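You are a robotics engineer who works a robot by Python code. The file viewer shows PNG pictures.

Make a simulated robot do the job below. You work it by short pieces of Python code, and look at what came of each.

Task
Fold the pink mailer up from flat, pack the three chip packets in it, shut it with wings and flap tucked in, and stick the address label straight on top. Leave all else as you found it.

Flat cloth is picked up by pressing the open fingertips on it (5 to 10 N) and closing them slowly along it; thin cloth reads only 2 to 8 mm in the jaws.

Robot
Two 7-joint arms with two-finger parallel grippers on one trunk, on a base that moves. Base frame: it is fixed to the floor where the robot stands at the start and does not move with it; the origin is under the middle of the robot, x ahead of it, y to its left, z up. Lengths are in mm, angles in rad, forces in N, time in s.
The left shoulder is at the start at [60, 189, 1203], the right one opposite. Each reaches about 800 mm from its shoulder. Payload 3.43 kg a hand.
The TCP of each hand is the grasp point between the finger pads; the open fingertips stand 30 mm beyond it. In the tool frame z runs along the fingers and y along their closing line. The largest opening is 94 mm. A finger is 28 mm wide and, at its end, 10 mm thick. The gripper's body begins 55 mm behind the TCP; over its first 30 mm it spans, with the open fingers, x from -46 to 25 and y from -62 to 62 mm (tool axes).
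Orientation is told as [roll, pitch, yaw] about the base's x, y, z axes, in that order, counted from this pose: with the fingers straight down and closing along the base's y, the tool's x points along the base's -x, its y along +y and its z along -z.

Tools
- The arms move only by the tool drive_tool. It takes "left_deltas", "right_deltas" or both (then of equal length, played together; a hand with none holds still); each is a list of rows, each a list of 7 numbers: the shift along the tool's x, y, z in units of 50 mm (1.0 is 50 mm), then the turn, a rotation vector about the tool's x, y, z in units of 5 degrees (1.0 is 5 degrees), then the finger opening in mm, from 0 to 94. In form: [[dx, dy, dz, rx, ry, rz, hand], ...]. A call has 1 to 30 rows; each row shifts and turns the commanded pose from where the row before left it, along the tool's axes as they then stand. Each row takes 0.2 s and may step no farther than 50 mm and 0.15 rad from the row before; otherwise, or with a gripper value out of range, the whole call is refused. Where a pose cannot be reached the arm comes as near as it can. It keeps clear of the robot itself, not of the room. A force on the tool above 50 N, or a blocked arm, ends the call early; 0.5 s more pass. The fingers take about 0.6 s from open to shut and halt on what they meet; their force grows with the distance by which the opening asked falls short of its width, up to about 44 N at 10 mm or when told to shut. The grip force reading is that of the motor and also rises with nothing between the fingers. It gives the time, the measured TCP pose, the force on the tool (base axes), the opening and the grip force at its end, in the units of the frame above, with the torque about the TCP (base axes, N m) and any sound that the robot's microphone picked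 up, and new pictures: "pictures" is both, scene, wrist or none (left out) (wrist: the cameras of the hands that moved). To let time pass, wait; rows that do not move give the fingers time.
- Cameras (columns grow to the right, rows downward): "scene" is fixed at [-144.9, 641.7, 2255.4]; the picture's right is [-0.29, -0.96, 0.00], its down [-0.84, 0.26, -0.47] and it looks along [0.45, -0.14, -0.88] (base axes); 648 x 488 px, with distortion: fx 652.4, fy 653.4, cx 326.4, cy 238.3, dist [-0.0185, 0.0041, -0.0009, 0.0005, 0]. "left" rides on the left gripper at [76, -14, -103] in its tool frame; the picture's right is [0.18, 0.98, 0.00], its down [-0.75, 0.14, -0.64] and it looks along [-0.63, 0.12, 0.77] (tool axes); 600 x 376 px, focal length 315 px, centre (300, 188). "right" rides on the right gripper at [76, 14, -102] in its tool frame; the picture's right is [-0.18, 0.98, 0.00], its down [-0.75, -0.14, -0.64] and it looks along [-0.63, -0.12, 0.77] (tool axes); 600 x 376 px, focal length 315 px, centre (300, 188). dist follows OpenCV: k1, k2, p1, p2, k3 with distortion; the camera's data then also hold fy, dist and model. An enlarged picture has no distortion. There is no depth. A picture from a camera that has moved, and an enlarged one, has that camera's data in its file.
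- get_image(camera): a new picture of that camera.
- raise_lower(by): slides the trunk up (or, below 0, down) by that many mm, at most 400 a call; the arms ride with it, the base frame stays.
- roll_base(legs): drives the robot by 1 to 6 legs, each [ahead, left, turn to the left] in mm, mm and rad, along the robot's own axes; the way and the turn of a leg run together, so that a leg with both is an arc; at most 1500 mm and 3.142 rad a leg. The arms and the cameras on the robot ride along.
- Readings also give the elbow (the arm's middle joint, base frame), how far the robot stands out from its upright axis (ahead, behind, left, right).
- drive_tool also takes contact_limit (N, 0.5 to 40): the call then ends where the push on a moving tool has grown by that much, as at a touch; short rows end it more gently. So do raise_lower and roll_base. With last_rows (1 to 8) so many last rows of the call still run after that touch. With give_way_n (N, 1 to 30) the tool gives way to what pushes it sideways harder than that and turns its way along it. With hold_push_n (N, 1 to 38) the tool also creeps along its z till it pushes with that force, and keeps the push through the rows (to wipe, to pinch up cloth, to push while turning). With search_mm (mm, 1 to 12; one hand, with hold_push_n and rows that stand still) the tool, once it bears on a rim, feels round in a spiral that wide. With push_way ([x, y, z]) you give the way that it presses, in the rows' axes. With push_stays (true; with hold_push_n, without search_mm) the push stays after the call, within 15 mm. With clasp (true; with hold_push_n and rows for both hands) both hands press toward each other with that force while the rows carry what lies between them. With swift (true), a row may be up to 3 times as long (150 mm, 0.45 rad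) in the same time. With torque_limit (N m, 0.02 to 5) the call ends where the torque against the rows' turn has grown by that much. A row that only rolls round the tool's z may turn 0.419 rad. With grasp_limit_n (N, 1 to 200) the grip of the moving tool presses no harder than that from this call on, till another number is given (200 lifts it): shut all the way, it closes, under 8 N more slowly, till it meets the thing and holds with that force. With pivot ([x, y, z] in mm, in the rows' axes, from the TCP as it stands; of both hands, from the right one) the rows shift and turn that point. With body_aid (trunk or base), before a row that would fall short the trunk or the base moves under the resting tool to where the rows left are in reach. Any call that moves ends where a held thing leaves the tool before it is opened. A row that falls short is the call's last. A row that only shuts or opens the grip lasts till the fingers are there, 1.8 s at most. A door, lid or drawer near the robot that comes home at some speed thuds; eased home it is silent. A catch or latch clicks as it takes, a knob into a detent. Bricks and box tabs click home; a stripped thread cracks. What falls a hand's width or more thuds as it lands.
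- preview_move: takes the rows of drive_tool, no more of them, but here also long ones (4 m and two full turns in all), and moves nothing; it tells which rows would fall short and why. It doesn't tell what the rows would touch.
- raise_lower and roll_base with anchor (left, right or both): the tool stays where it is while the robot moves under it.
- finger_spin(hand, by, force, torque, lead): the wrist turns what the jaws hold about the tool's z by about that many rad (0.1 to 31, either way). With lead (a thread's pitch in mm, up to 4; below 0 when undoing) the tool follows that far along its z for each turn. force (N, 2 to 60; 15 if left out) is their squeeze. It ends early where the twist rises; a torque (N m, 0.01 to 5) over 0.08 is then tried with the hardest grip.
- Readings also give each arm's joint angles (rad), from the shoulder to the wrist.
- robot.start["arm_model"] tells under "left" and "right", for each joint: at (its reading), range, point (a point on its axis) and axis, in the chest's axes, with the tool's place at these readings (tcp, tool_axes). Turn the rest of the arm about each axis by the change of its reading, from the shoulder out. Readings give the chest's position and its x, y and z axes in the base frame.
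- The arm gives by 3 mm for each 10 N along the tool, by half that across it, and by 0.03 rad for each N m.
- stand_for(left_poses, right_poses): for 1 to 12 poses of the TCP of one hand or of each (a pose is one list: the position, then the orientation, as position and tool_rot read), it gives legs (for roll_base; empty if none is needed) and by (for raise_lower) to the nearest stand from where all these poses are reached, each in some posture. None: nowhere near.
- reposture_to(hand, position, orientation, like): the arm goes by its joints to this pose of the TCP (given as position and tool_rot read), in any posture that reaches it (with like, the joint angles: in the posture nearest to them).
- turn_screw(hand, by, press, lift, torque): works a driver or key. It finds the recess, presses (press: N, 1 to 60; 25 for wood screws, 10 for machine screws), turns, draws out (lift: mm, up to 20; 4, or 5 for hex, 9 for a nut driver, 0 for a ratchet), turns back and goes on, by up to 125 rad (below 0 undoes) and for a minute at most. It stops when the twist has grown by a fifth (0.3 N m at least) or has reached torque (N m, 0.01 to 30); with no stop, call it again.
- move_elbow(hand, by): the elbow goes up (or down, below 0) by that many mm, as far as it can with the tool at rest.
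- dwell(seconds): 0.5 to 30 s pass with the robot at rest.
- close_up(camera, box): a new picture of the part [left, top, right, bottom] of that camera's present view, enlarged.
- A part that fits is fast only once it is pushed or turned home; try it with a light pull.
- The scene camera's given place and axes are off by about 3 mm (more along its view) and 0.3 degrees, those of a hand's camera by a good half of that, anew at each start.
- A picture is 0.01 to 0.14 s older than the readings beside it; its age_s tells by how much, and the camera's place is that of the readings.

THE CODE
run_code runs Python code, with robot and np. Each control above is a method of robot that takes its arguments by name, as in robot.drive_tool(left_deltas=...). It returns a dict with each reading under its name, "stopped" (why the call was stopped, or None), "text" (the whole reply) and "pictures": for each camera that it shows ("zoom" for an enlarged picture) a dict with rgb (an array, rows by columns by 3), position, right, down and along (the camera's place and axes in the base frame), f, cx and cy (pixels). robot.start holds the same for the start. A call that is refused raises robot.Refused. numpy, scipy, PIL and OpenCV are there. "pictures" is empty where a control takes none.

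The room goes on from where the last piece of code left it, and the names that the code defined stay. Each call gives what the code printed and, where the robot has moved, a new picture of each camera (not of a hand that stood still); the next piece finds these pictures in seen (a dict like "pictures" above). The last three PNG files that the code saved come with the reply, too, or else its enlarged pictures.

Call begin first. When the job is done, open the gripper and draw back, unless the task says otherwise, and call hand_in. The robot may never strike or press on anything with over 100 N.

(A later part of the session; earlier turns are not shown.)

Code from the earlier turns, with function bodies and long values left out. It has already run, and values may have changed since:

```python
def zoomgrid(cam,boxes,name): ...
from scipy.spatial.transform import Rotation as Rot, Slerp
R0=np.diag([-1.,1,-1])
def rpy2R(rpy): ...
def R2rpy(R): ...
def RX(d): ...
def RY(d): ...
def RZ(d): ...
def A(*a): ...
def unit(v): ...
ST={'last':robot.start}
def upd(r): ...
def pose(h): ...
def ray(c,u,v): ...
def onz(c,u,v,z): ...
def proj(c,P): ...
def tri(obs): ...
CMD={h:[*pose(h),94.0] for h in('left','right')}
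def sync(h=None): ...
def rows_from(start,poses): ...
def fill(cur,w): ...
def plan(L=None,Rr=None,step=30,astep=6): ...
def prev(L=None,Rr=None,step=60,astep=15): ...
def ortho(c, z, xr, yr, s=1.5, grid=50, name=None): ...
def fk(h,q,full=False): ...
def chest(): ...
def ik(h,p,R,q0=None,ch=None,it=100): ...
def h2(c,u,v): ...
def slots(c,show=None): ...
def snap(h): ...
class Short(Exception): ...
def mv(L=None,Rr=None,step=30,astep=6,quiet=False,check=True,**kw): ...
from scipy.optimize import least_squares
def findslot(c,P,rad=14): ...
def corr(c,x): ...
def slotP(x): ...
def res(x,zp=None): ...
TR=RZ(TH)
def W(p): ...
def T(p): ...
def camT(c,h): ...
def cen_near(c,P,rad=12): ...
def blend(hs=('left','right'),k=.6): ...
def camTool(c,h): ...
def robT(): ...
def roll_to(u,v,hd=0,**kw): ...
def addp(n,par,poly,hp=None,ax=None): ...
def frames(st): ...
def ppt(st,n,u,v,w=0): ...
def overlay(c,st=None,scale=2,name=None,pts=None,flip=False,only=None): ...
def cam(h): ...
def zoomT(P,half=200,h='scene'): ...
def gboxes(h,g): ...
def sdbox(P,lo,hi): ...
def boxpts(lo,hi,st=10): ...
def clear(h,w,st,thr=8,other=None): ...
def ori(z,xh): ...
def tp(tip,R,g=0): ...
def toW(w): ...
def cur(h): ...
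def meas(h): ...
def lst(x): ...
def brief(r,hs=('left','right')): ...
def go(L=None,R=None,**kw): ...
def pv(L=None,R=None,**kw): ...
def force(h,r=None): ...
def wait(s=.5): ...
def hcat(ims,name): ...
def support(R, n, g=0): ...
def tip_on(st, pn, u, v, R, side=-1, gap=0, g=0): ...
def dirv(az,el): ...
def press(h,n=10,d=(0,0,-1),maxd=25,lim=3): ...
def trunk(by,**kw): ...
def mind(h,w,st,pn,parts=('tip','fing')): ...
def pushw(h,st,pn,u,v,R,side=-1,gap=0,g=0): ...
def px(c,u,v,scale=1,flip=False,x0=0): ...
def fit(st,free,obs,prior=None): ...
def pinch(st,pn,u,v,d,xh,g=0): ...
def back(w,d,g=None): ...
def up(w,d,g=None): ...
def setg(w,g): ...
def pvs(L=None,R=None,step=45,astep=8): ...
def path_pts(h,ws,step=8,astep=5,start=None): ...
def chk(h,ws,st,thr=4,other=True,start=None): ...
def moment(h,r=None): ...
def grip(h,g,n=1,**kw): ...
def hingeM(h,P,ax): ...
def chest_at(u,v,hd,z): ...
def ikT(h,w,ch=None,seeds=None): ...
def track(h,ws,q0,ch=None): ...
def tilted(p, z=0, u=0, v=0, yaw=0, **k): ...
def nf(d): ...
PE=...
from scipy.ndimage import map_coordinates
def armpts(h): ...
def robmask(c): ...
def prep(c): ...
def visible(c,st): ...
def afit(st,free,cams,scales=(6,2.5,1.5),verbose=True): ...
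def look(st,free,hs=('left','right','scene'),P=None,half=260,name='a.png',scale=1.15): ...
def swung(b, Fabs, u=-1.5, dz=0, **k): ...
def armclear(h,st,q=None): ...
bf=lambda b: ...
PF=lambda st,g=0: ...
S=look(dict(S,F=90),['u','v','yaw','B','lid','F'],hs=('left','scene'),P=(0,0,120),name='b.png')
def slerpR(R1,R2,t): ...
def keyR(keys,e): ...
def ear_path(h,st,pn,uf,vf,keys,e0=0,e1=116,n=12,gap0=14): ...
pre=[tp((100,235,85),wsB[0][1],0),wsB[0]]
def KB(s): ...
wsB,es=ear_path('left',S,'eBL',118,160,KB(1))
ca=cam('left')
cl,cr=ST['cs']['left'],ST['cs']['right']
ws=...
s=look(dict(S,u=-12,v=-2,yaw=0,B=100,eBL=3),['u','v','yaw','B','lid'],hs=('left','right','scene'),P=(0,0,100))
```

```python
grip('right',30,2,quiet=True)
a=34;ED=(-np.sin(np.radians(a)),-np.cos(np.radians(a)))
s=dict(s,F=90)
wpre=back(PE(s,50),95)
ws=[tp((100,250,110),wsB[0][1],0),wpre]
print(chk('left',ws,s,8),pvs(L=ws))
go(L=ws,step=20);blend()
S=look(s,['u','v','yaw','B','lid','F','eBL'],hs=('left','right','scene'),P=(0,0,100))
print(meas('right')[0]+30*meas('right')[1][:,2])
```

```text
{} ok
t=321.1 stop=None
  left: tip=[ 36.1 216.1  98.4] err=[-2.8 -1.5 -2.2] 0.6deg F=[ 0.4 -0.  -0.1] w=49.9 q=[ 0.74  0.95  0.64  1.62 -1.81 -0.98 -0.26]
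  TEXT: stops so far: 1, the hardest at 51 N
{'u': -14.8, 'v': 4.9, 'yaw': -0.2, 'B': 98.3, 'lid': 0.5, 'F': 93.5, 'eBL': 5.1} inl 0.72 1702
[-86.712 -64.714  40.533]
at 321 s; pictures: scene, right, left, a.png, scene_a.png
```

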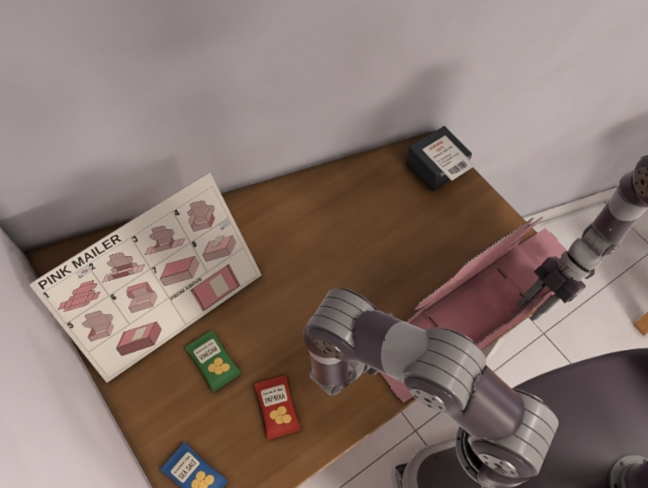

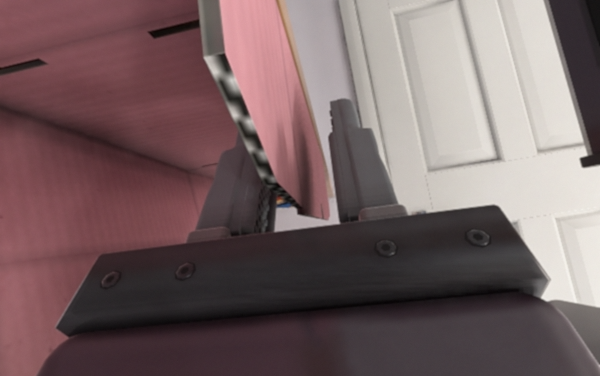

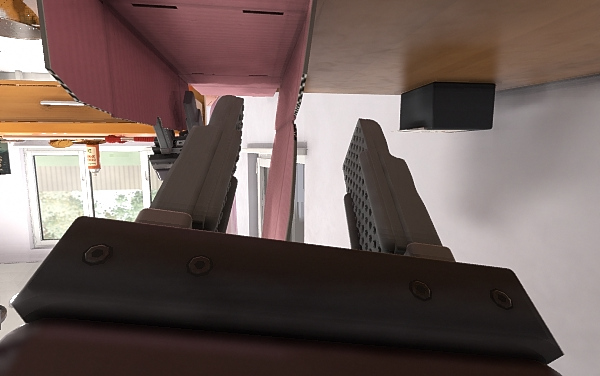

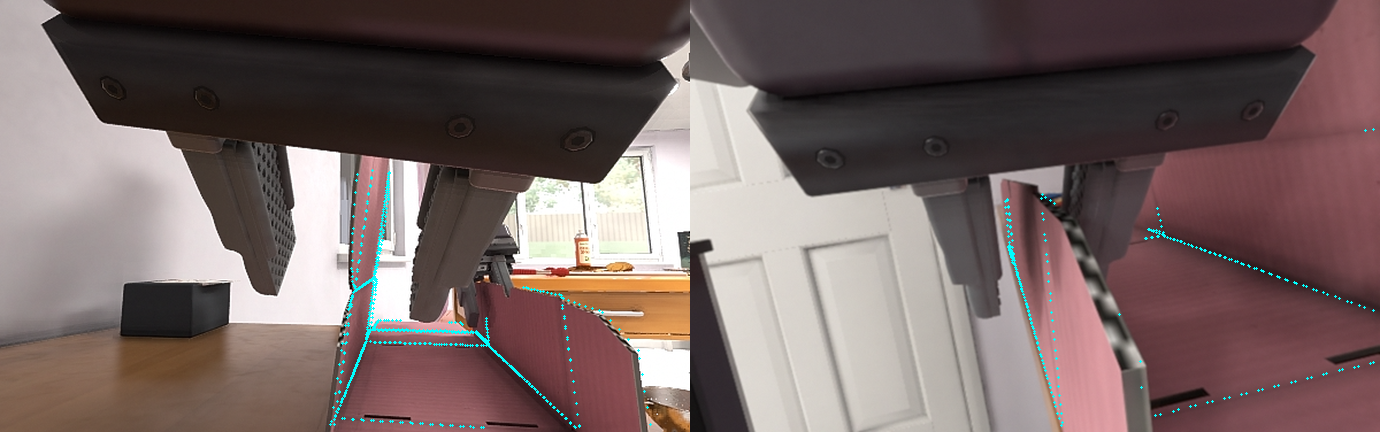

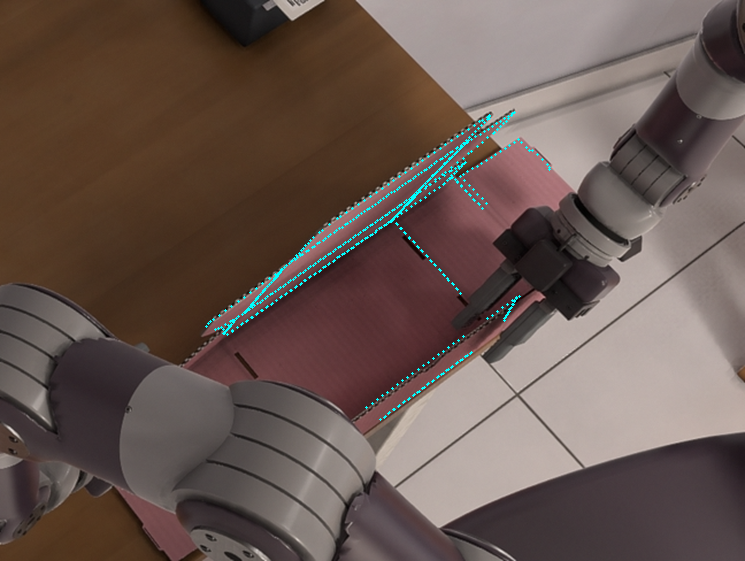

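```python
S.update(u=-14.5,v=4.5,yaw=0,lid=0,F=90)
def PEar(st,pn,t,g,r=48,d=24):
    s=1 if pn[-1]=='L' else -1;k=1 if pn[1]=='B' else -1
    return pinch(st,pn,k*(74+r),s*(111+d),(-k*np.sin(np.radians(t)),-s*np.cos(np.radians(t))),(-k,0),g)
tf=lambda e:float(np.interp(e,[0,22,50,80,120],[34,34,52,62,62]))
rf=lambda e:float(np.interp(e,[0,22,50,80,120],[48,48,38,34,34]))
df=lambda e:float(np.interp(e,[0,22,50,80,120],[24,24,26,28,28]))
S3=dict(S,B=89);IGN=('eBL',);wR=PF(S,0)
ws=[]
for e in range(0,121,10):
    st=dict(S3,eBL=e);w=PEar(st,'eBL',tf(e),9,rf(e),df(e));ws.append(w);print(e,nf(clear('left',w,st,14,wR)))
w0=PEar(S,'eBL',34,50)
print(chk('left',[w0],S,6),pvs(L=[w0]+ws))
```

```text
0 {'body:wL': 9.4}
10 {'body:wL': 10.2}
20 {'body:wL': 12.6}
30 {'body:wL': 9.6}
40 {'body:wL': 6.5}
50 {'body:wL': 4.4}
60 {'body:wL': 7.6}
70 {'body:wL': 11.8}
80 {}
90 {}
100 {'tip-:B': 11.5}
110 {'cam:F': 13.3, 'tip-:B': 8.4, 'body:lid': 3.4}
120 {'cam:F': 13.3, 'tip-:B': 5.4, 'body:lid': -3.7, 'body2:lid': 7.1}
{} ok
at 321 s; pictures: scene
```

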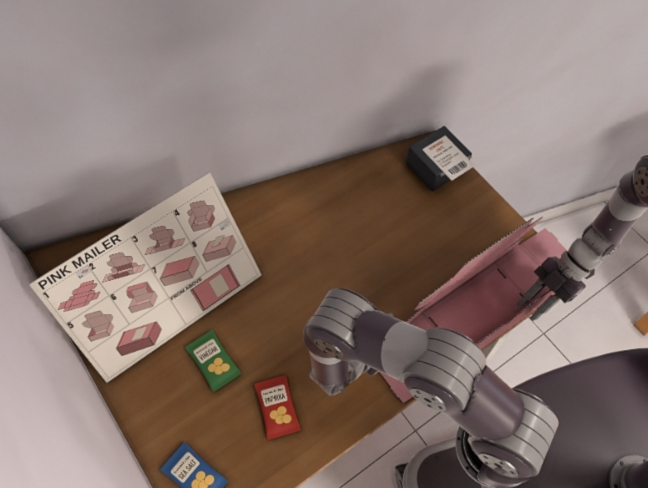

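```python
EK=[0,30,50,80,120]
tf=lambda e:float(np.interp(e,EK,[34,36,45,57,57]));rf=lambda e:float(np.interp(e,EK,[48,46,40,40,40]));df=lambda e:float(np.interp(e,EK,[24,26,30,34,38]))
for e in range(0,121,10):
    st=dict(S3,eBL=e);print(e,nf(clear('left',PEar(st,'eBL',tf(e),9,rf(e),df(e)),st,12,wR)))
go(L=[w0,w0],step=12,contact_limit=6)
grip('left',0,2)
go(L=[PEar(dict(S,B=b,eBL=e,z=-.5),'eBL',34,0) for b,e in((95,4),(90,2),(85,0),(82,0))],contact_limit=10,astep=3)
wait(3)
go(L=[PEar(dict(S,B=b,eBL=0),'eBL',34,0) for b in(85,88)],astep=3,quiet=True)
go(R=[PF(S,30)]*2,quiet=True);grip('right',0,2)
s=look(dict(S,B=88,eBL=0),['u','v','yaw','B','lid'],hs=('left','right','scene'),P=(0,0,100))
```

```text
0 {'body:wL': 9.4}
10 {'body:wL': 10.0}
20 {}
30 {}
40 {}
50 {}
60 {}
70 {}
80 {}
90 {}
100 {}
110 {}
120 {'cam:F': 6.7, 'body:lid': 7.3}
t=325.5 stop=None
  left: tip=[ 50.8 137.1  49.3] err=[ 0.4 -2.3  0.6] 0.2deg F=[-0.1  0.3 -0.6] w=49.9 q=[ 0.48  1.09  0.69  1.49 -1.48 -1.   -0.32]
  TEXT: stops so far: 1, the hardest at 51 N
t=326.5 stop=None
  left: tip=[ 50.1 138.2  49. ] err=[-0.2 -1.2  0.3] 0.4deg F=[0.1 0.2 0. ] w=6.4 q=[ 0.48  1.09  0.69  1.49 -1.47 -1.   -0.32]
  TEXT: stops so far: 1, the hardest at 51 N
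t=328.5 stop=None
  left: tip=[ 65.3 137.6  48.5] err=[-0.6 -1.9 -0. ] 0.5deg F=[-0.2 -0.6  3.2] w=6.4 q=[ 0.45  1.22  0.46  1.38 -1.86 -1.01  0.27]
  TEXT: stops so far: 1, the hardest at 51 N
t=333.8 stop=None
  right: tip=[-91.8 -65.1  40.8] err=[-3.  -3.7  1.2] 0.9deg F=[1.1 0.8 0.3] w=6.8 q=[ 0.14  1.22  0.21  1.75 -2.01 -0.72 -0.03]
  TEXT: stops so far: 1, the hardest at 51 N
{'u': -16.7, 'v': 4.7, 'yaw': -0.7, 'B': 88.6, 'lid': -0.9} inl 0.71 1180
at 334 s; pictures: scene, right, left, a.png, scene_a.png
```

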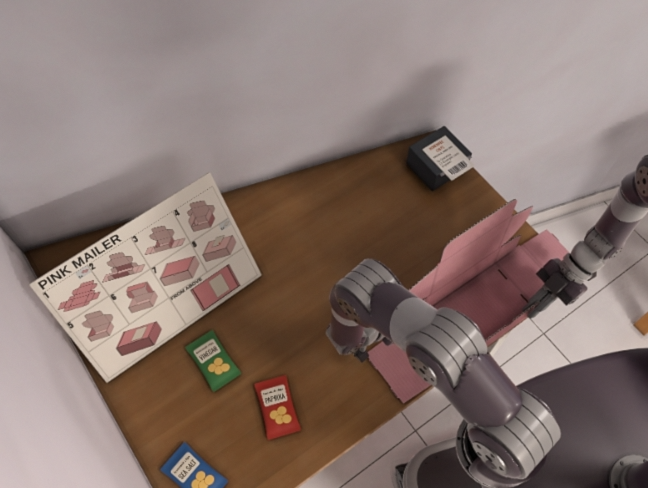

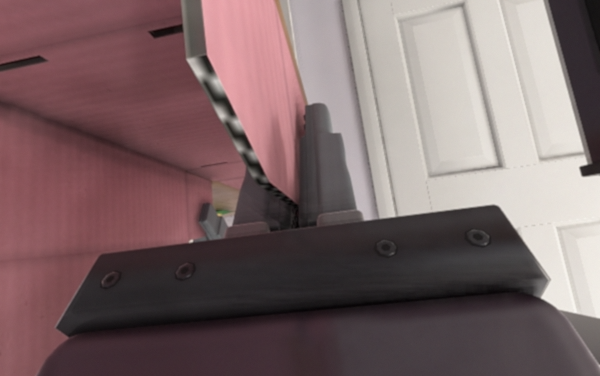

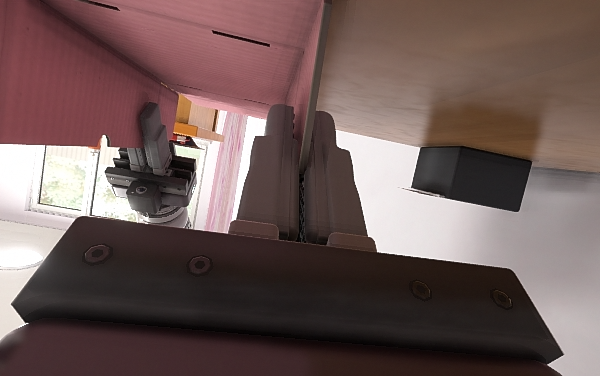

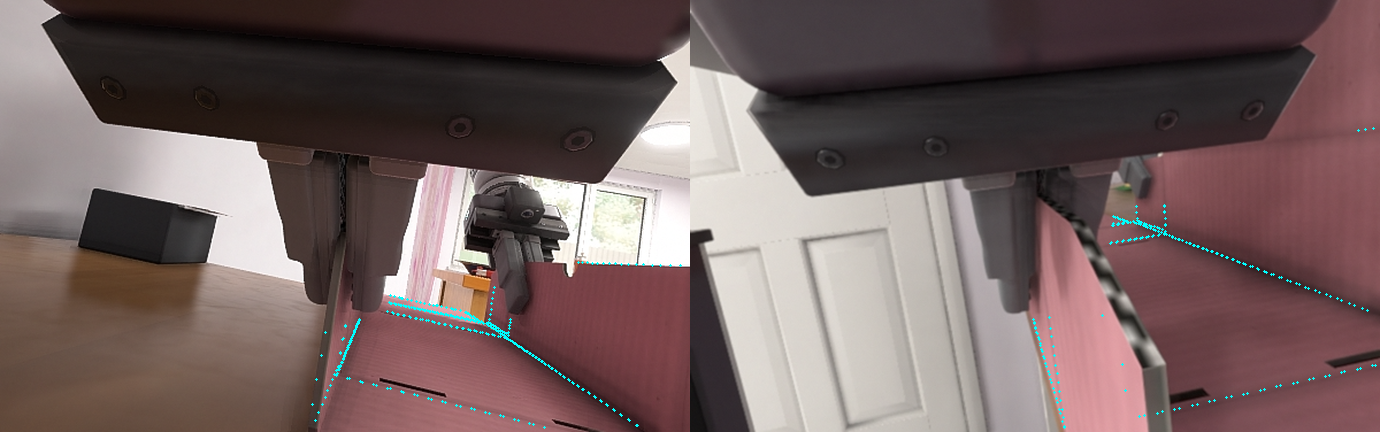

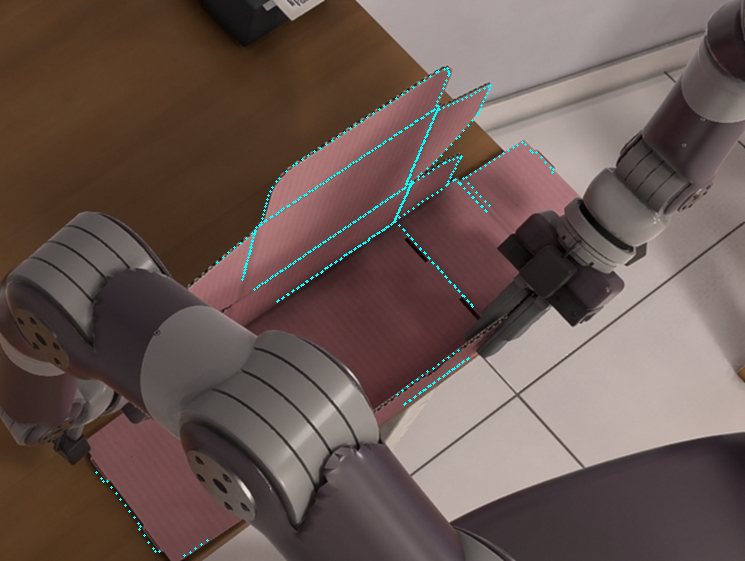

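```python
def brief(r,hs=('left','right')):
    s=f"t={r['t']} stop={r['stopped']}"
    for h in hs:
        p=np.array(r[h+'_position']);R=rpy2R(r[h+'_tool_rot']);e=(p-CMD[h][0])@TR; ea=np.degrees(Rot.from_matrix(CMD[h][1].T@R).magnitude())
        s+=f"\n  {h}: tip={np.round(T(p+30*R[:,2]),1)} err={np.round(e,1)} {ea:.1f}deg F={np.round(np.array(r.get(h+'_mean force',r[h+'_force']))@TR,1)} w={r[h+'_width']} q={np.round(r[h+'_joint angles'],2)}"
    known=('t:','left_','right_','trunk','robot x','stands','chest','left joints allow','right joints allow','stopped in','stops so far')
    ex=[l for l in r['text'].split('\n') if not l.startswith(known)]
    if ex: s+='\n  TEXT: '+' | '.join(ex)
    print(s)
S.update(u=-15.5,v=4,yaw=-.3,B=88,eBL=0)
grip('left',10,2)
FE=lambda st,pn,e,g=10:PEar(dict(st,**{pn:e}),pn,tf(e),g,rf(e),df(e))
r=go(L=[FE(S,'eBL',e) for e in range(0,51,5)],contact_limit=8,astep=4)
brief(r,('right',))
s=look(dict(S,eBL=46),['B','eBL'],hs=('left','right','scene'),P=(0,0,100))
```

```text
t=334.5 stop=None
  left: tip=[ 60.1 137.4  48.7] err=[-0.8 -2.  -0.8] 0.5deg F=[-0.   0.4  1.5] w=10.5 q=[ 0.46  1.18  0.53  1.42 -1.76 -0.98  0.08]
t=339.4 stop=None
  left: tip=[ 36.4 130.9  42.2] err=[-1.3 -3.1 -0.1] 0.2deg F=[ 1.3  0.8 -1. ] w=9.9 q=[ 0.08  0.88  0.92  1.76 -0.36 -1.14 -0.18]
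t=339.4 stop=None
  right: tip=[-92.8 -65.9  40.8] err=[-3.8 -4.6  1.1] 1.2deg F=[-0.5 -1.3 -0.3] w=6.8 q=[ 0.14  1.22  0.21  1.75 -2.02 -0.73 -0.02]
{'B': 90.6, 'eBL': 50.8} inl 0.6 895
at 339 s; pictures: scene, left, a.png, scene_a.png
```

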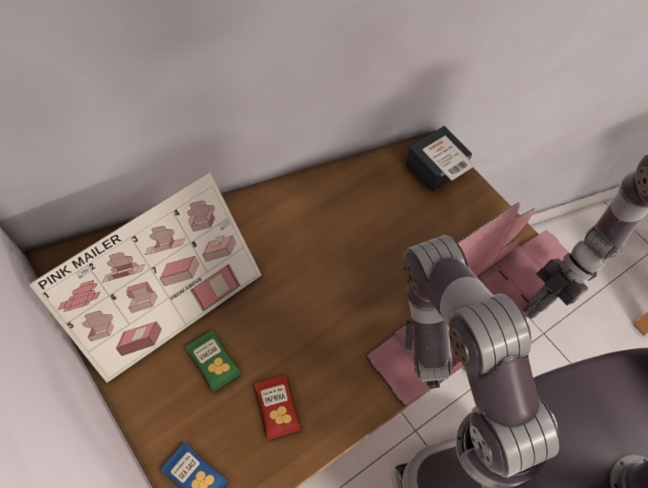

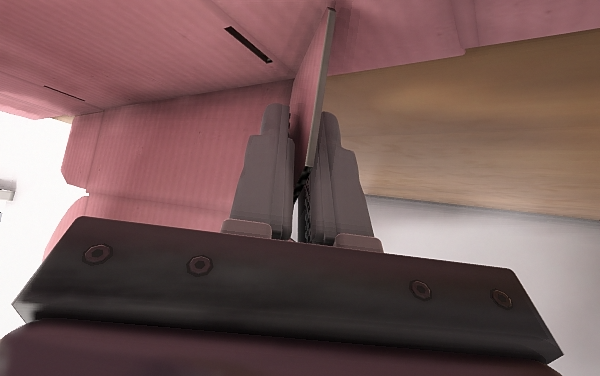

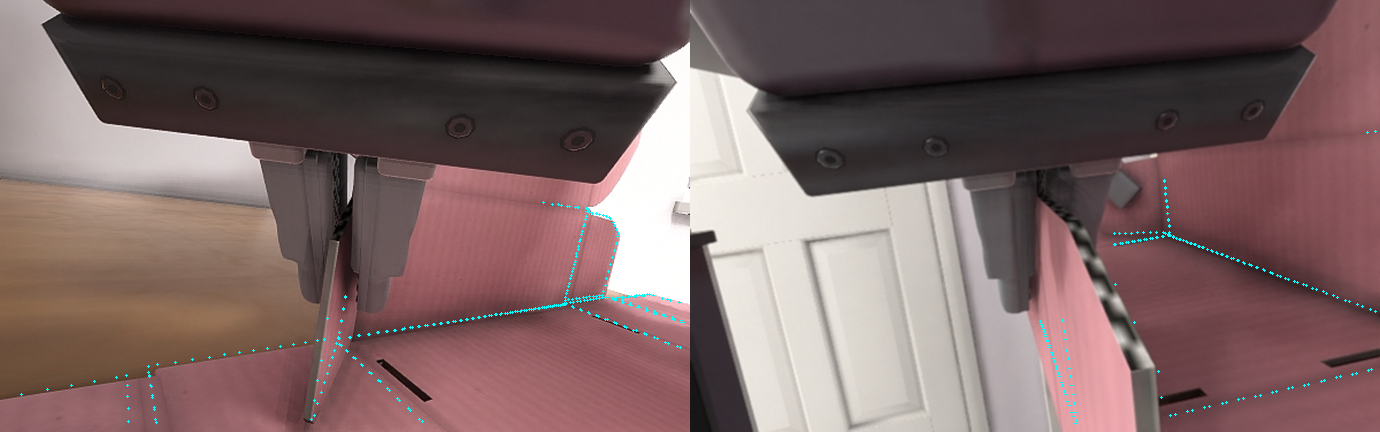

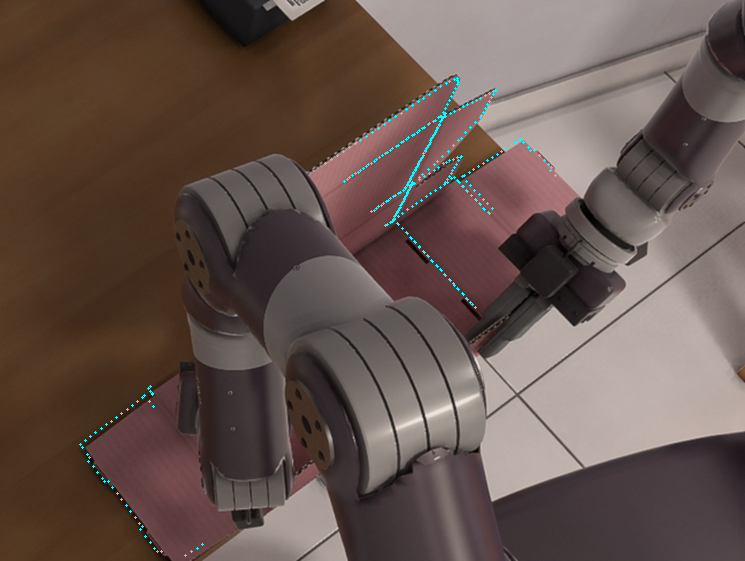

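```python
ws=[FE(S,'eBL',e) for e in np.linspace(55,119,14)]
print([armclear('left',dict(S,B=91),q) for q,_,_ in track('left',ws[::4]+ws[-1:],ST['last']['left_joint angles'])])
r=go(L=ws,contact_limit=8,astep=4);brief(r,('right',))
s=look(dict(S,eBL=115),['B','eBL'],hs=('left','right'))
if not r['stopped']:
    wait(20)
    r=go(L=[FE(S,'eBL',e) for e in np.linspace(114,90,6)],contact_limit=8,astep=4)
    grip('left',34,2)
    s=look(dict(S,eBL=92),['B','eBL'],hs=('left','right'),name='b.png')
```

```text
[{}, {}, {}, {}, {}]
t=345.4 stop=None
  left: tip=[25.4 92.8 42. ] err=[-1.7 -3.4 -0.5] 0.5deg F=[-0.3  1.   0.1] w=9.9 q=[-0.6   0.97  0.48  1.73  1.36 -0.55  0.06]
t=345.4 stop=None
  right: tip=[-92.7 -66.7  40.8] err=[-3.9 -5.4  1.1] 1.1deg F=[-0.5 -1.8 -0.4] w=6.8 q=[ 0.15  1.22  0.21  1.75 -2.02 -0.72 -0.03]
{'B': 153.2, 'eBL': 115.3} inl 0.55 474
t=368.9 stop=None
  left: tip=[ 24.7 113.3  44. ] err=[-0.6 -1.4  1.4] 0.4deg F=[0.7 0.9 0.4] w=9.8 q=[-0.45  0.81  0.77  1.8   0.56 -0.72  0.25]
t=369.8 stop=None
  left: tip=[ 24.8 113.4  43.9] err=[-0.7 -1.3  1.2] 0.2deg F=[ 0.1 -0.1  0. ] w=33.6 q=[-0.45  0.81  0.77  1.8   0.56 -0.73  0.25]
{'B': 94.4, 'eBL': 93.7} inl 0.74 383
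at 370 s; pictures: scene, left, a.png, b.png
```

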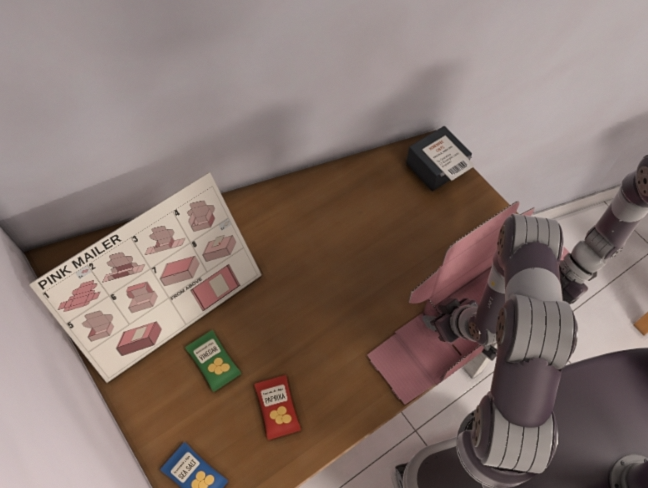

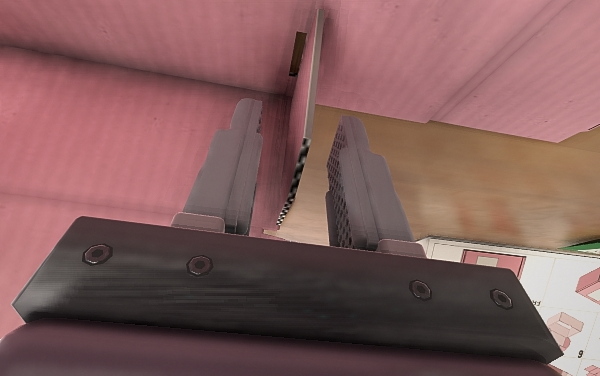

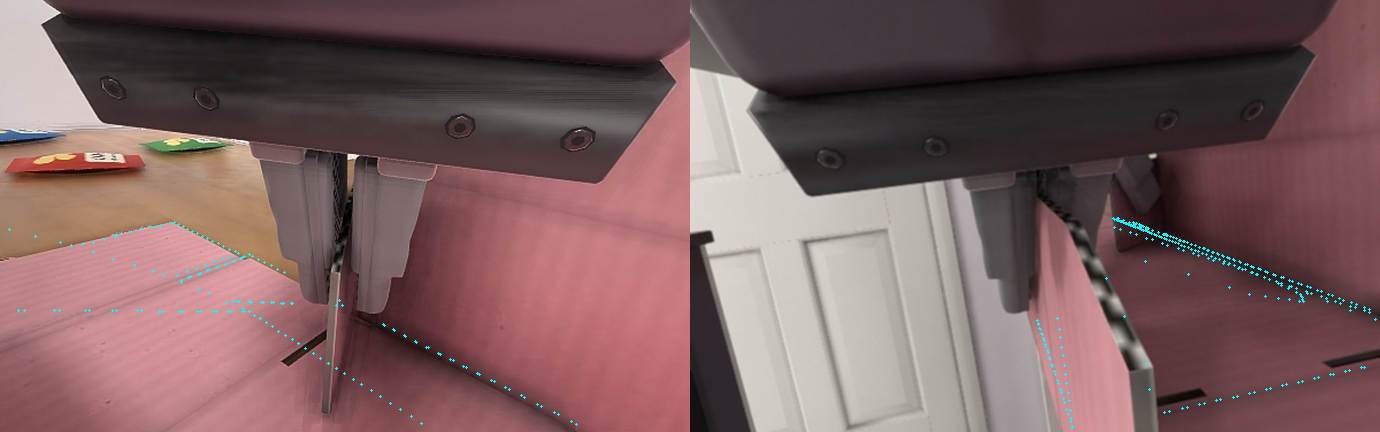

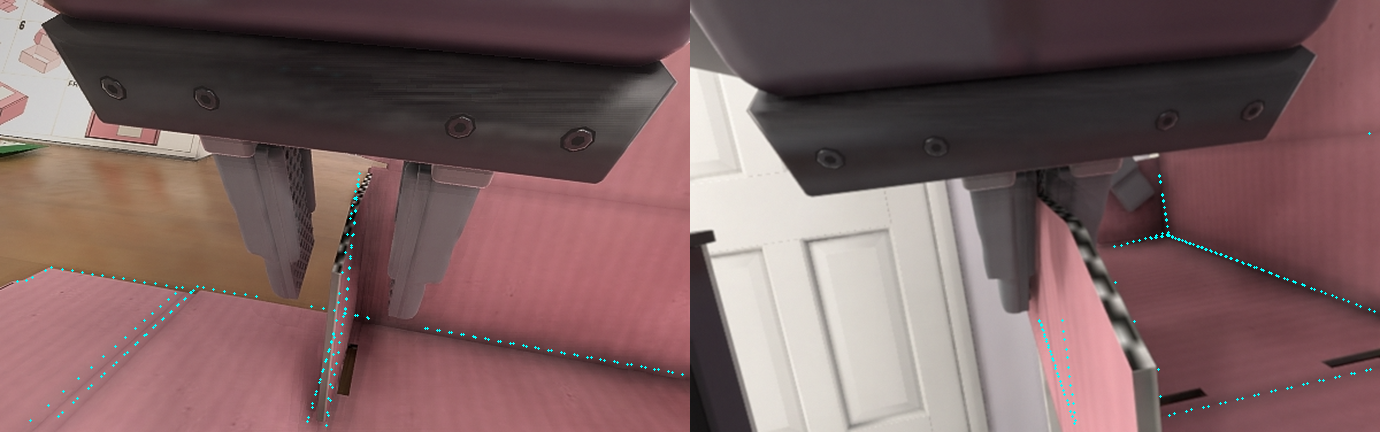

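```python
S.update(B=92,eBL=92)
def FF(st,pn,e,g=10):
    s=1 if pn[-1]=='L' else -1
    return pinch(dict(st,**{pn:e}),pn,-74-30,s*(111+42),(1,0),(0,-s),g)
w0=FF(S,'eFL',0,34);IGN=('eFL',)
for e in(0,30,60,90,119):print(e,nf(clear('left',FF(S,'eFL',e),dict(S,eFL=e),14,cur('right'))))
pre=[up(back(cur('left'),20),55),up(FF(S,'eFL',60,34),85),up(w0,75),w0]
print(chk('left',pre,S,6),pvs(L=pre),pvs(L=pre+[FF(S,'eFL',60),FF(S,'eFL',119)]))
```

```text
0 {}
30 {}
60 {}
90 {}
119 {'fing-:F': 13.8}
{} ok ok
at 370 s; pictures: scene
```

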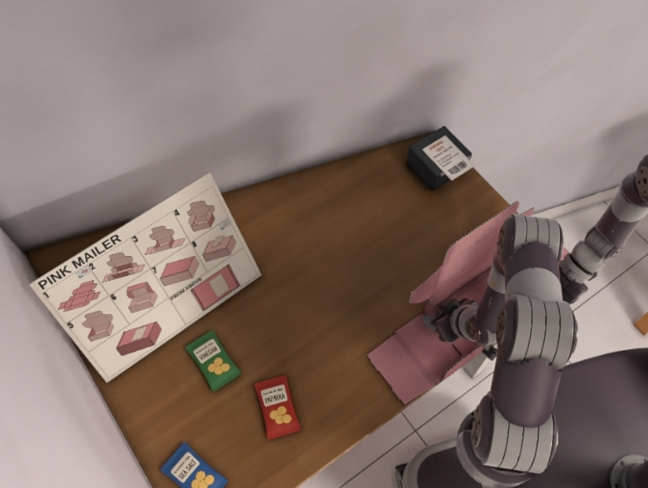

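```python
def afit(st,free,cams,scales=(6,2.5,1.5),verbose=True,lim=18):
    st=dict(st);x00=np.array([st.get(k,0) for k in free],float)
    for c in cams:
        if 'dt' not in c:prep(c)
    for sc in scales:
        V=[visible(c,st) for c in cams]
        def rs(x):
            s=dict(st);s.update(zip(free,x));F=frames(s);o=[]
            for c,v in zip(cams,V):
                P=np.vstack([v[n]@F[n][0].T+F[n][1] for n in v])
                if not len(P):continue
                uv=proj(c,P);o.append(map_coordinates(c['dt'],[uv[:,1],uv[:,0]],order=1,mode='nearest')*np.linalg.norm(P-c['position'],axis=1)/c['f'])
            return np.r_[np.concatenate(o),(x-x00)*.05]
        x0=np.clip(np.array([st.get(k,0) for k in free],float),x00-lim+.01,x00+lim-.01)
        def jac(x): return np.array([(rs(x+e)-rs(x-e))/.6 for e in np.eye(len(x))*.3]).T
        s=least_squares(rs,x0,jac=jac,loss='cauchy',f_scale=sc,max_nfev=25,bounds=(x00-lim,x00+lim))
        st.update({k:round(float(x),1) for k,x in zip(free,s.x)})
    if verbose:print({k:st[k] for k in free},'inl',round(float((np.abs(s.fun)<2).mean()),2),len(s.fun))
    return st
go(L=pre[0],step=12,contact_limit=6);go(L=pre[1:3],step=20);blend(('left',))
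s=look(S,['u','v','yaw','B','eBL','eFL'],hs=('left','right','scene'),P=(0,0,100))
```

```text
t=373.1 stop=None
  left: tip=[ 15.6 114.1 114.8] err=[ 0.4 -0.6 -0.1] 0.2deg F=[-0.   0.5  0.5] w=33.6 q=[-0.48  0.56  0.73  2.02  0.63 -0.67  0.2 ]
t=377.2 stop=None
  left: tip=[-89.  156.8 107.2] err=[-0.2 -0.3  0.7] 0.5deg F=[-0.1  0.3 -1. ] w=33.6 q=[-0.29  0.15  1.13  1.86  1.21  0.01  0.96]
{'u': -20.6, 'v': 0.0, 'yaw': -0.4, 'B': 88.5, 'eBL': 84.2, 'eFL': 4.2} inl 0.79 888
at 377 s; pictures: scene, left, a.png, scene_a.png
```

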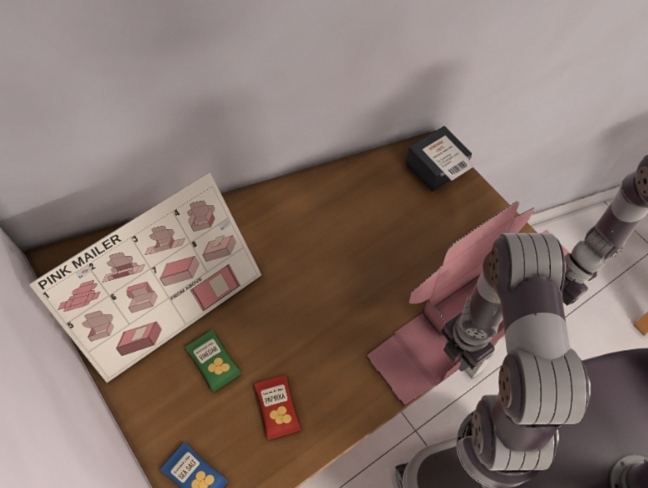

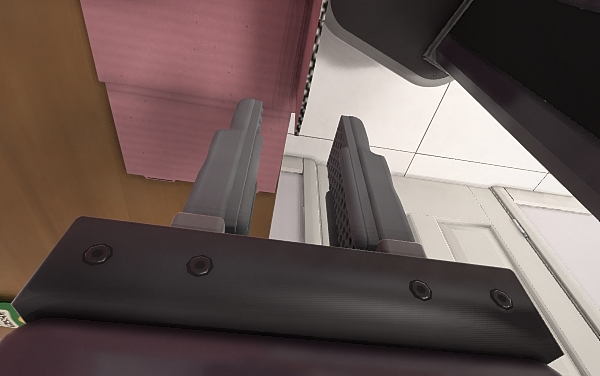

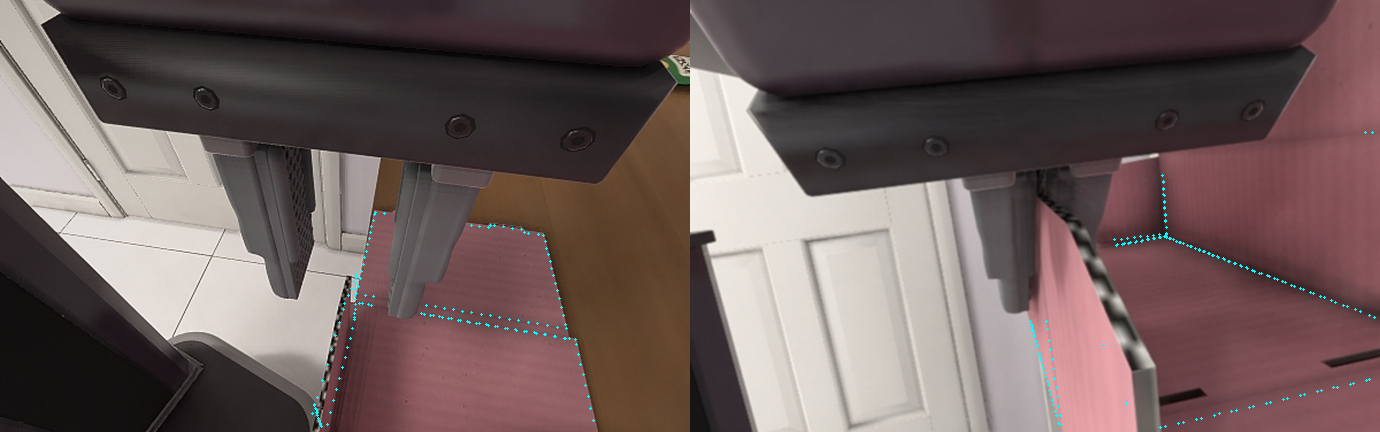

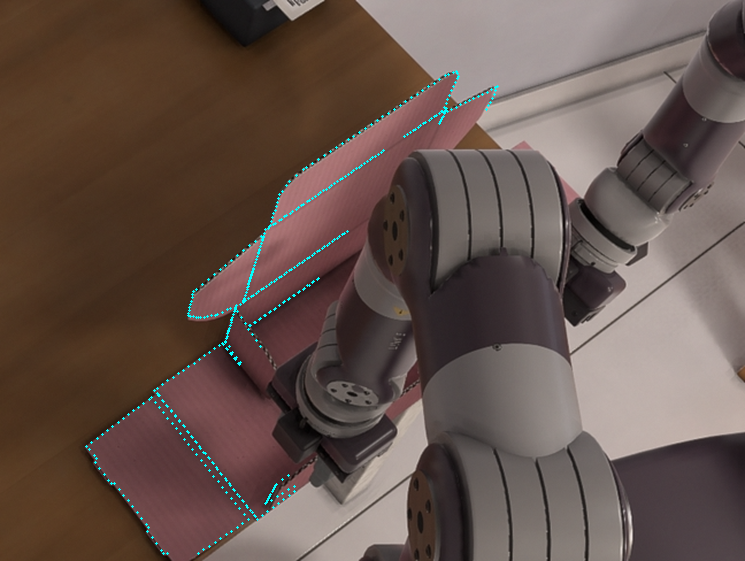

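```python
S.update(u=-18.5,v=1,yaw=-.3,B=90,eBL=90)
w0=FF(S,'eFL',0,34)
r=go(L=[up(w0,70),w0],step=10,contact_limit=6)
assert not r['stopped']
grip('left',10,2,quiet=True)
r=go(L=[FF(S,'eFL',e) for e in np.linspace(0,120,25)[1:]],contact_limit=8,astep=5.1);brief(r,('right',))
s=look(dict(S,eFL=115),['eFL'],hs=('left','scene'),P=(0,0,100))
if not r['stopped']:
    wait(20)
    r=go(L=[FF(S,'eFL',e) for e in np.linspace(114,90,6)],contact_limit=8,astep=5.1)
    grip('left',34,2,quiet=True)
    go(L=up(cur('left'),80),step=12,contact_limit=6)
    s=look(dict(S,eFL=92),['u','v','eFL','eBL'],hs=('left','right'),name='b.png')
```

```text
t=381.4 stop=None
  left: tip=[-91.1 153.6  30.9] err=[ 0.7 -0.8 -0.6] 0.3deg F=[ 1.  -0.3 -0.4] w=33.6 q=[-0.32  0.23  1.5   1.41  1.22 -0.    0.98]
t=387.3 stop=None
  left: tip=[-55.9  87.6  31.9] err=[-0.2 -3.7  0.4] 0.2deg F=[0.9 0.9 0.8] w=9.8 q=[-0.42  0.66  0.88  1.61  0.21 -0.01  0.  ]
t=387.3 stop=None
  right: tip=[-91.8 -66.2  41.4] err=[-2.8 -4.9  1.7] 1.1deg F=[ 0.3 -1.8  0.1] w=6.8 q=[ 0.14  1.22  0.21  1.75 -2.02 -0.72 -0.03]
{'eFL': 121.7} inl 0.7 760
t=409.2 stop=None
  left: tip=[-49.4 109.4  30. ] err=[ 0.8 -2.9 -1.5] 0.5deg F=[-0.8  0.3  0.3] w=9.7 q=[-0.35  0.61  0.97  1.56  0.43  0.    0.23]
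t=413.5 stop=None
  left: tip=[-50.7 108.3 111.5] err=[-0.8 -3.8  0. ] 0.3deg F=[-0.3  0.1  0.1] w=33.3 q=[-0.35  0.59  0.5   2.04  0.42  0.    0.25]
{'u': -21.4, 'v': 2.3, 'eFL': 90.8, 'eBL': 91.8} inl 0.83 505
at 414 s; pictures: scene, left, a.png, scene_a.png, b.png
```

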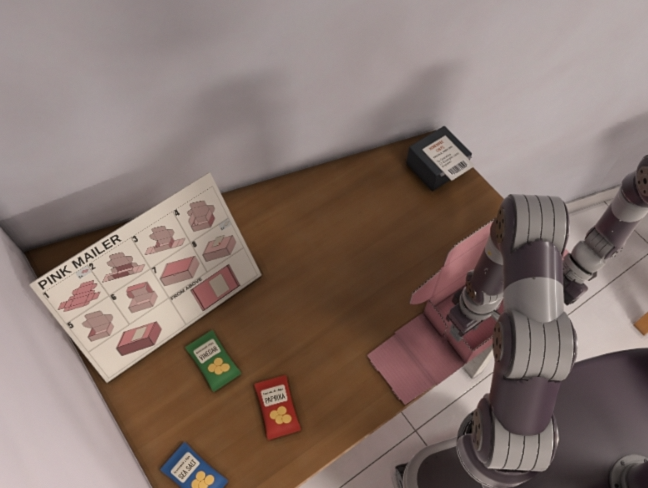

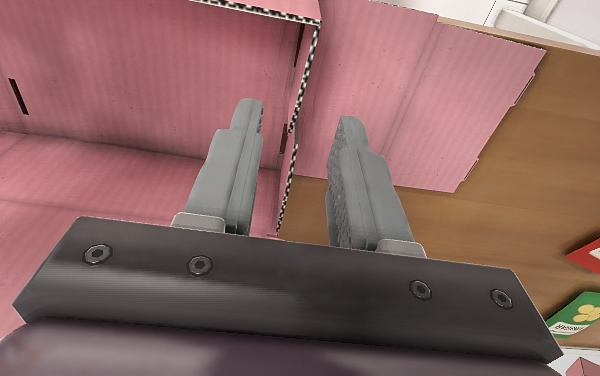

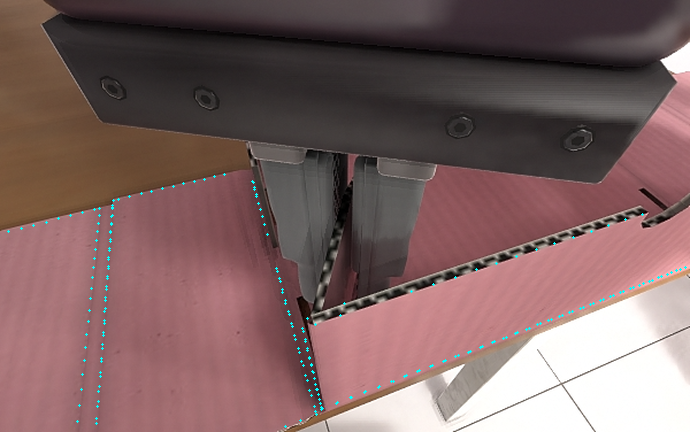

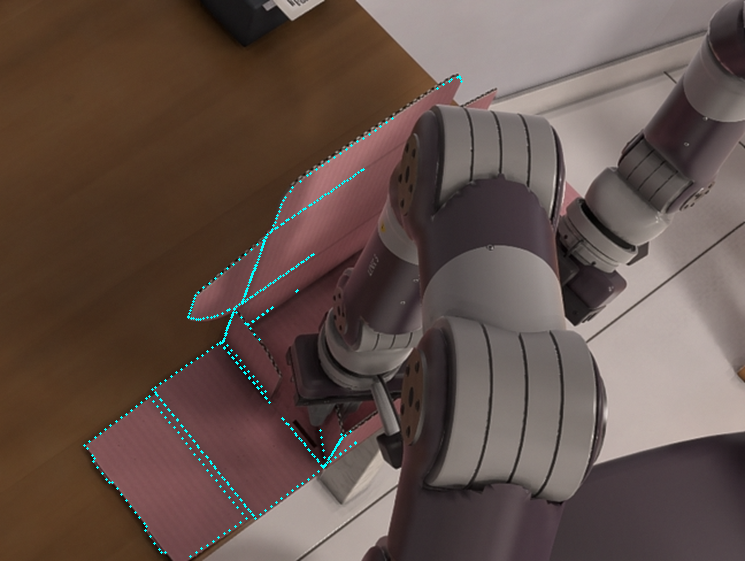

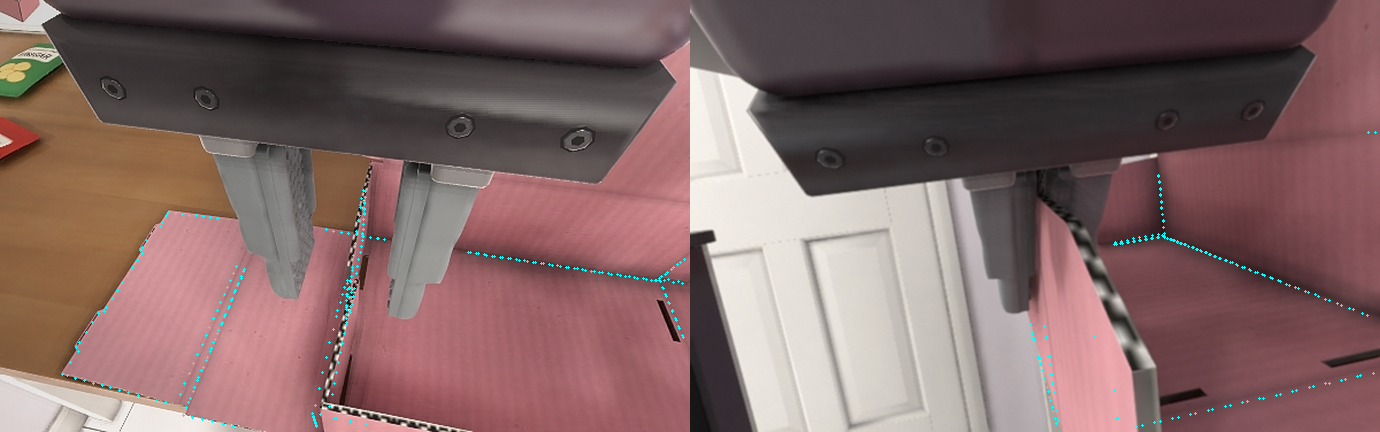

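```python
S.update(u=-19.5,v=1.5,yaw=-.3,B=90,eBL=91,eFL=91)
grip('right',30,2,quiet=True)
go(R=back(cur('right'),85),step=15,contact_limit=6)
go(L=tp((-110,190,150),R0,30),R=tp((-130,-190,150),ori(dirv(90,60),(0,-1,0)),30));blend()
def PFL(st,g=0,t=25,v=40): return pinch(st,'F',-108,v,(np.cos(np.radians(t)),-np.sin(np.radians(t))),(0,1),g)
IGN=('F',);print(nf(clear('left',PFL(S,30),S,15)))
wsB=[back(FE(S,'eBR',0,50),90)]+[FE(S,'eBR',e) for e in range(0,121,15)]
for stand in[(-390,0,0,440),(-390,-60,8,440),(-390,-100,12,440)]:
    ch=chest_at(*stand);print(stand)
    tr=track('right',wsB,[.5,1.1,.4,1.5,-2,-1,.2],ch);print(np.round([t[0] for t in tr[::3]],2),max(t[1] for t in tr))
    print(np.round(ikT('left',PFL(S),ch,[[0,1,.3,1.8,0,.4,-1.6],[0,1,.3,1.8,-1.6,-.5,0]]),2))
IGN=('eBR',)
print([nf(clear('right',FE(S,'eBR',e),dict(S,eBR=e),10,PFL(S))) for e in range(0,121,15)])
```

```text
t=418.7 stop=None
  right: tip=[ -91.7 -122.3  103.4] err=[-2.8 -4.1  0.5] 1.1deg F=[ 0.4 -0.4  0.1] w=29.9 q=[ 0.28  1.08  0.13  1.82 -2.28 -0.81  0.15]
PREVIEW chunk 0 of 4 : left hand would fall short: row 4 (row 4: the arm would meet the robot's body; short by 17.0 mm and 0.0 rad; the last pose is in reach with the trunk moved by 50.0 mm; with body_aid the robot looks for a place from which the rows are in reach)
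Traceback (most recent call last):
  File "code70", line 5, in <module>
    go(L=tp((-110,190,150),R0,30),R=tp((-130,-190,150),ori(dirv(90,60),(0,-1,0)),30));blend()
    ~~^^^^^^^^^^^^^^^^^^^^^^^^^^^^^^^^^^^^^^^^^^^^^^^^^^^^^^^^^^^^^^^^^^^^^^^^^^^^^^^
  File "code20", line 107, in go
    def go(L=None,R=None,**kw): return mv(lst(L),lst(R),**kw)
                                       ~~^^^^^^^^^^^^^^^^^^^^
  File "code14", line 9, in mv
    if 'every row is in reach' not in t: print('PREVIEW chunk',i,'of',n,':',t); raise Short()
                                                                                ^^^^^^^^^^^^^
Short
at 419 s; pictures: scene, right
```

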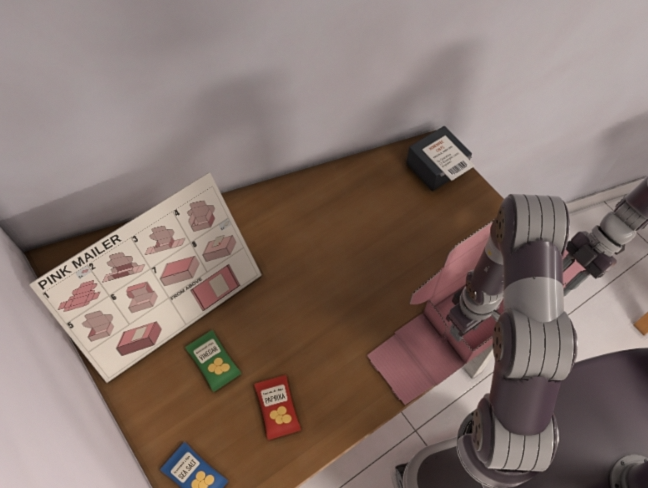

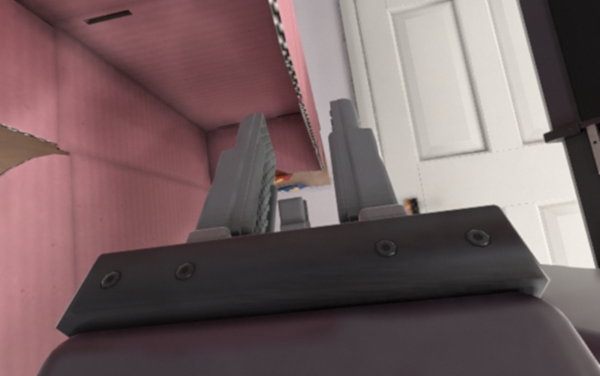

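```python
go(L=tp((-60,130,150),R0,30),R=tp((-160,-200,150),ori(dirv(80,55),(0,-1,0)),30));blend()
def PFL(st,g=0,t=25,v=40): return pinch(st,'F',-108,v,(np.cos(np.radians(t)),-np.sin(np.radians(t))),(0,1),g)
IGN=('F',);print(nf(clear('left',PFL(S,30),S,15)))
wsB=[back(FE(S,'eBR',0,50),90)]+[FE(S,'eBR',e) for e in range(0,121,15)]
for stand in[(-420,0,0,440),(-420,-60,8,440),(-420,-100,12,440)]:
    ch=chest_at(*stand);print(stand)
    tr=track('right',wsB,[.5,1.1,.4,1.5,-2,-1,.2],ch);print(np.round([t[0] for t in tr[::3]],2),max(t[1] for t in tr))
    print(np.round(ikT('left',PFL(S),ch,[[0,1,.3,1.8,0,.4,-1.6],[0,1,.3,1.8,-1.6,-.5,0]]),2))
IGN=('eBR',)
print([nf(clear('right',FE(S,'eBR',e),dict(S,eBR=e),10,PFL(S))) for e in range(0,121,15)])
```

```text
t=420.6 stop=None
  left: tip=[-60.  125.9 149.5] err=[ 0.  -4.1 -0.5] 0.1deg F=[-0.5  0.3  0.3] w=29.6 q=[-0.32  0.57  0.28  2.29  0.39  0.    0.25]
  right: tip=[-160.8 -204.1  150.9] err=[-0.3 -4.3  0.8] 1.1deg F=[0.3 0.3 1.1] w=29.9 q=[ 0.58  0.83  0.17  2.02 -2.44 -0.7  -0.04]
{}
(-420, 0, 0, 440)
[[ 0.48  1.31  0.19  1.18 -2.24 -1.23  0.44]
 [ 0.34  1.14  0.53  1.51 -1.36 -0.95 -0.04]
 [-0.14  0.87  0.73  1.76 -0.09 -0.82 -0.03]
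 [-0.54  0.96  0.53  1.68  1.03 -0.59  0.05]] 0.008463640992213336
[[-0.17  0.47  1.31  1.3   1.59  0.43 -2.98]
 [-0.17  0.9   0.58  1.84 -1.08 -0.49 -0.37]]
(-420, -60, 8, 440)
[[ 0.54  1.19  0.3   1.36 -2.12 -1.11  0.31]
 [ 0.34  1.08  0.64  1.57 -1.15 -1.   -0.17]
 [-0.23  0.86  0.74  1.8   0.08 -0.87  0.04]
 [-0.57  1.    0.46  1.69  1.22 -0.58  0.02]] 0.04715195587281197
[[-0.12  0.6   1.1   1.37  1.4   0.44 -2.98]
 [-0.12  0.96  0.46  1.84 -1.36 -0.45 -0.27]]
(-420, -100, 12, 440)
[[ 0.54  1.13  0.36  1.44 -2.03 -1.06  0.24]
 [ 0.3   1.06  0.68  1.6  -1.01 -1.04 -0.21]
 [-0.3   0.87  0.73  1.8   0.19 -0.85  0.08]
 [-0.6   1.04  0.4   1.68  1.38 -0.57 -0.05]] 0.008805463875306242
[[-0.07  0.71  0.94  1.43  1.28  0.45 -2.98]
 [-0.06  1.01  0.38  1.82 -1.57 -0.43 -0.16]]
[{'body:wR': 9.4}, {}, {}, {}, {}, {}, {}, {}, {'cam:F': 4.1, 'body:lid': 7.3, 'cam:OTHER_body': 18.3}]
at 421 s; pictures: scene, right, left
```

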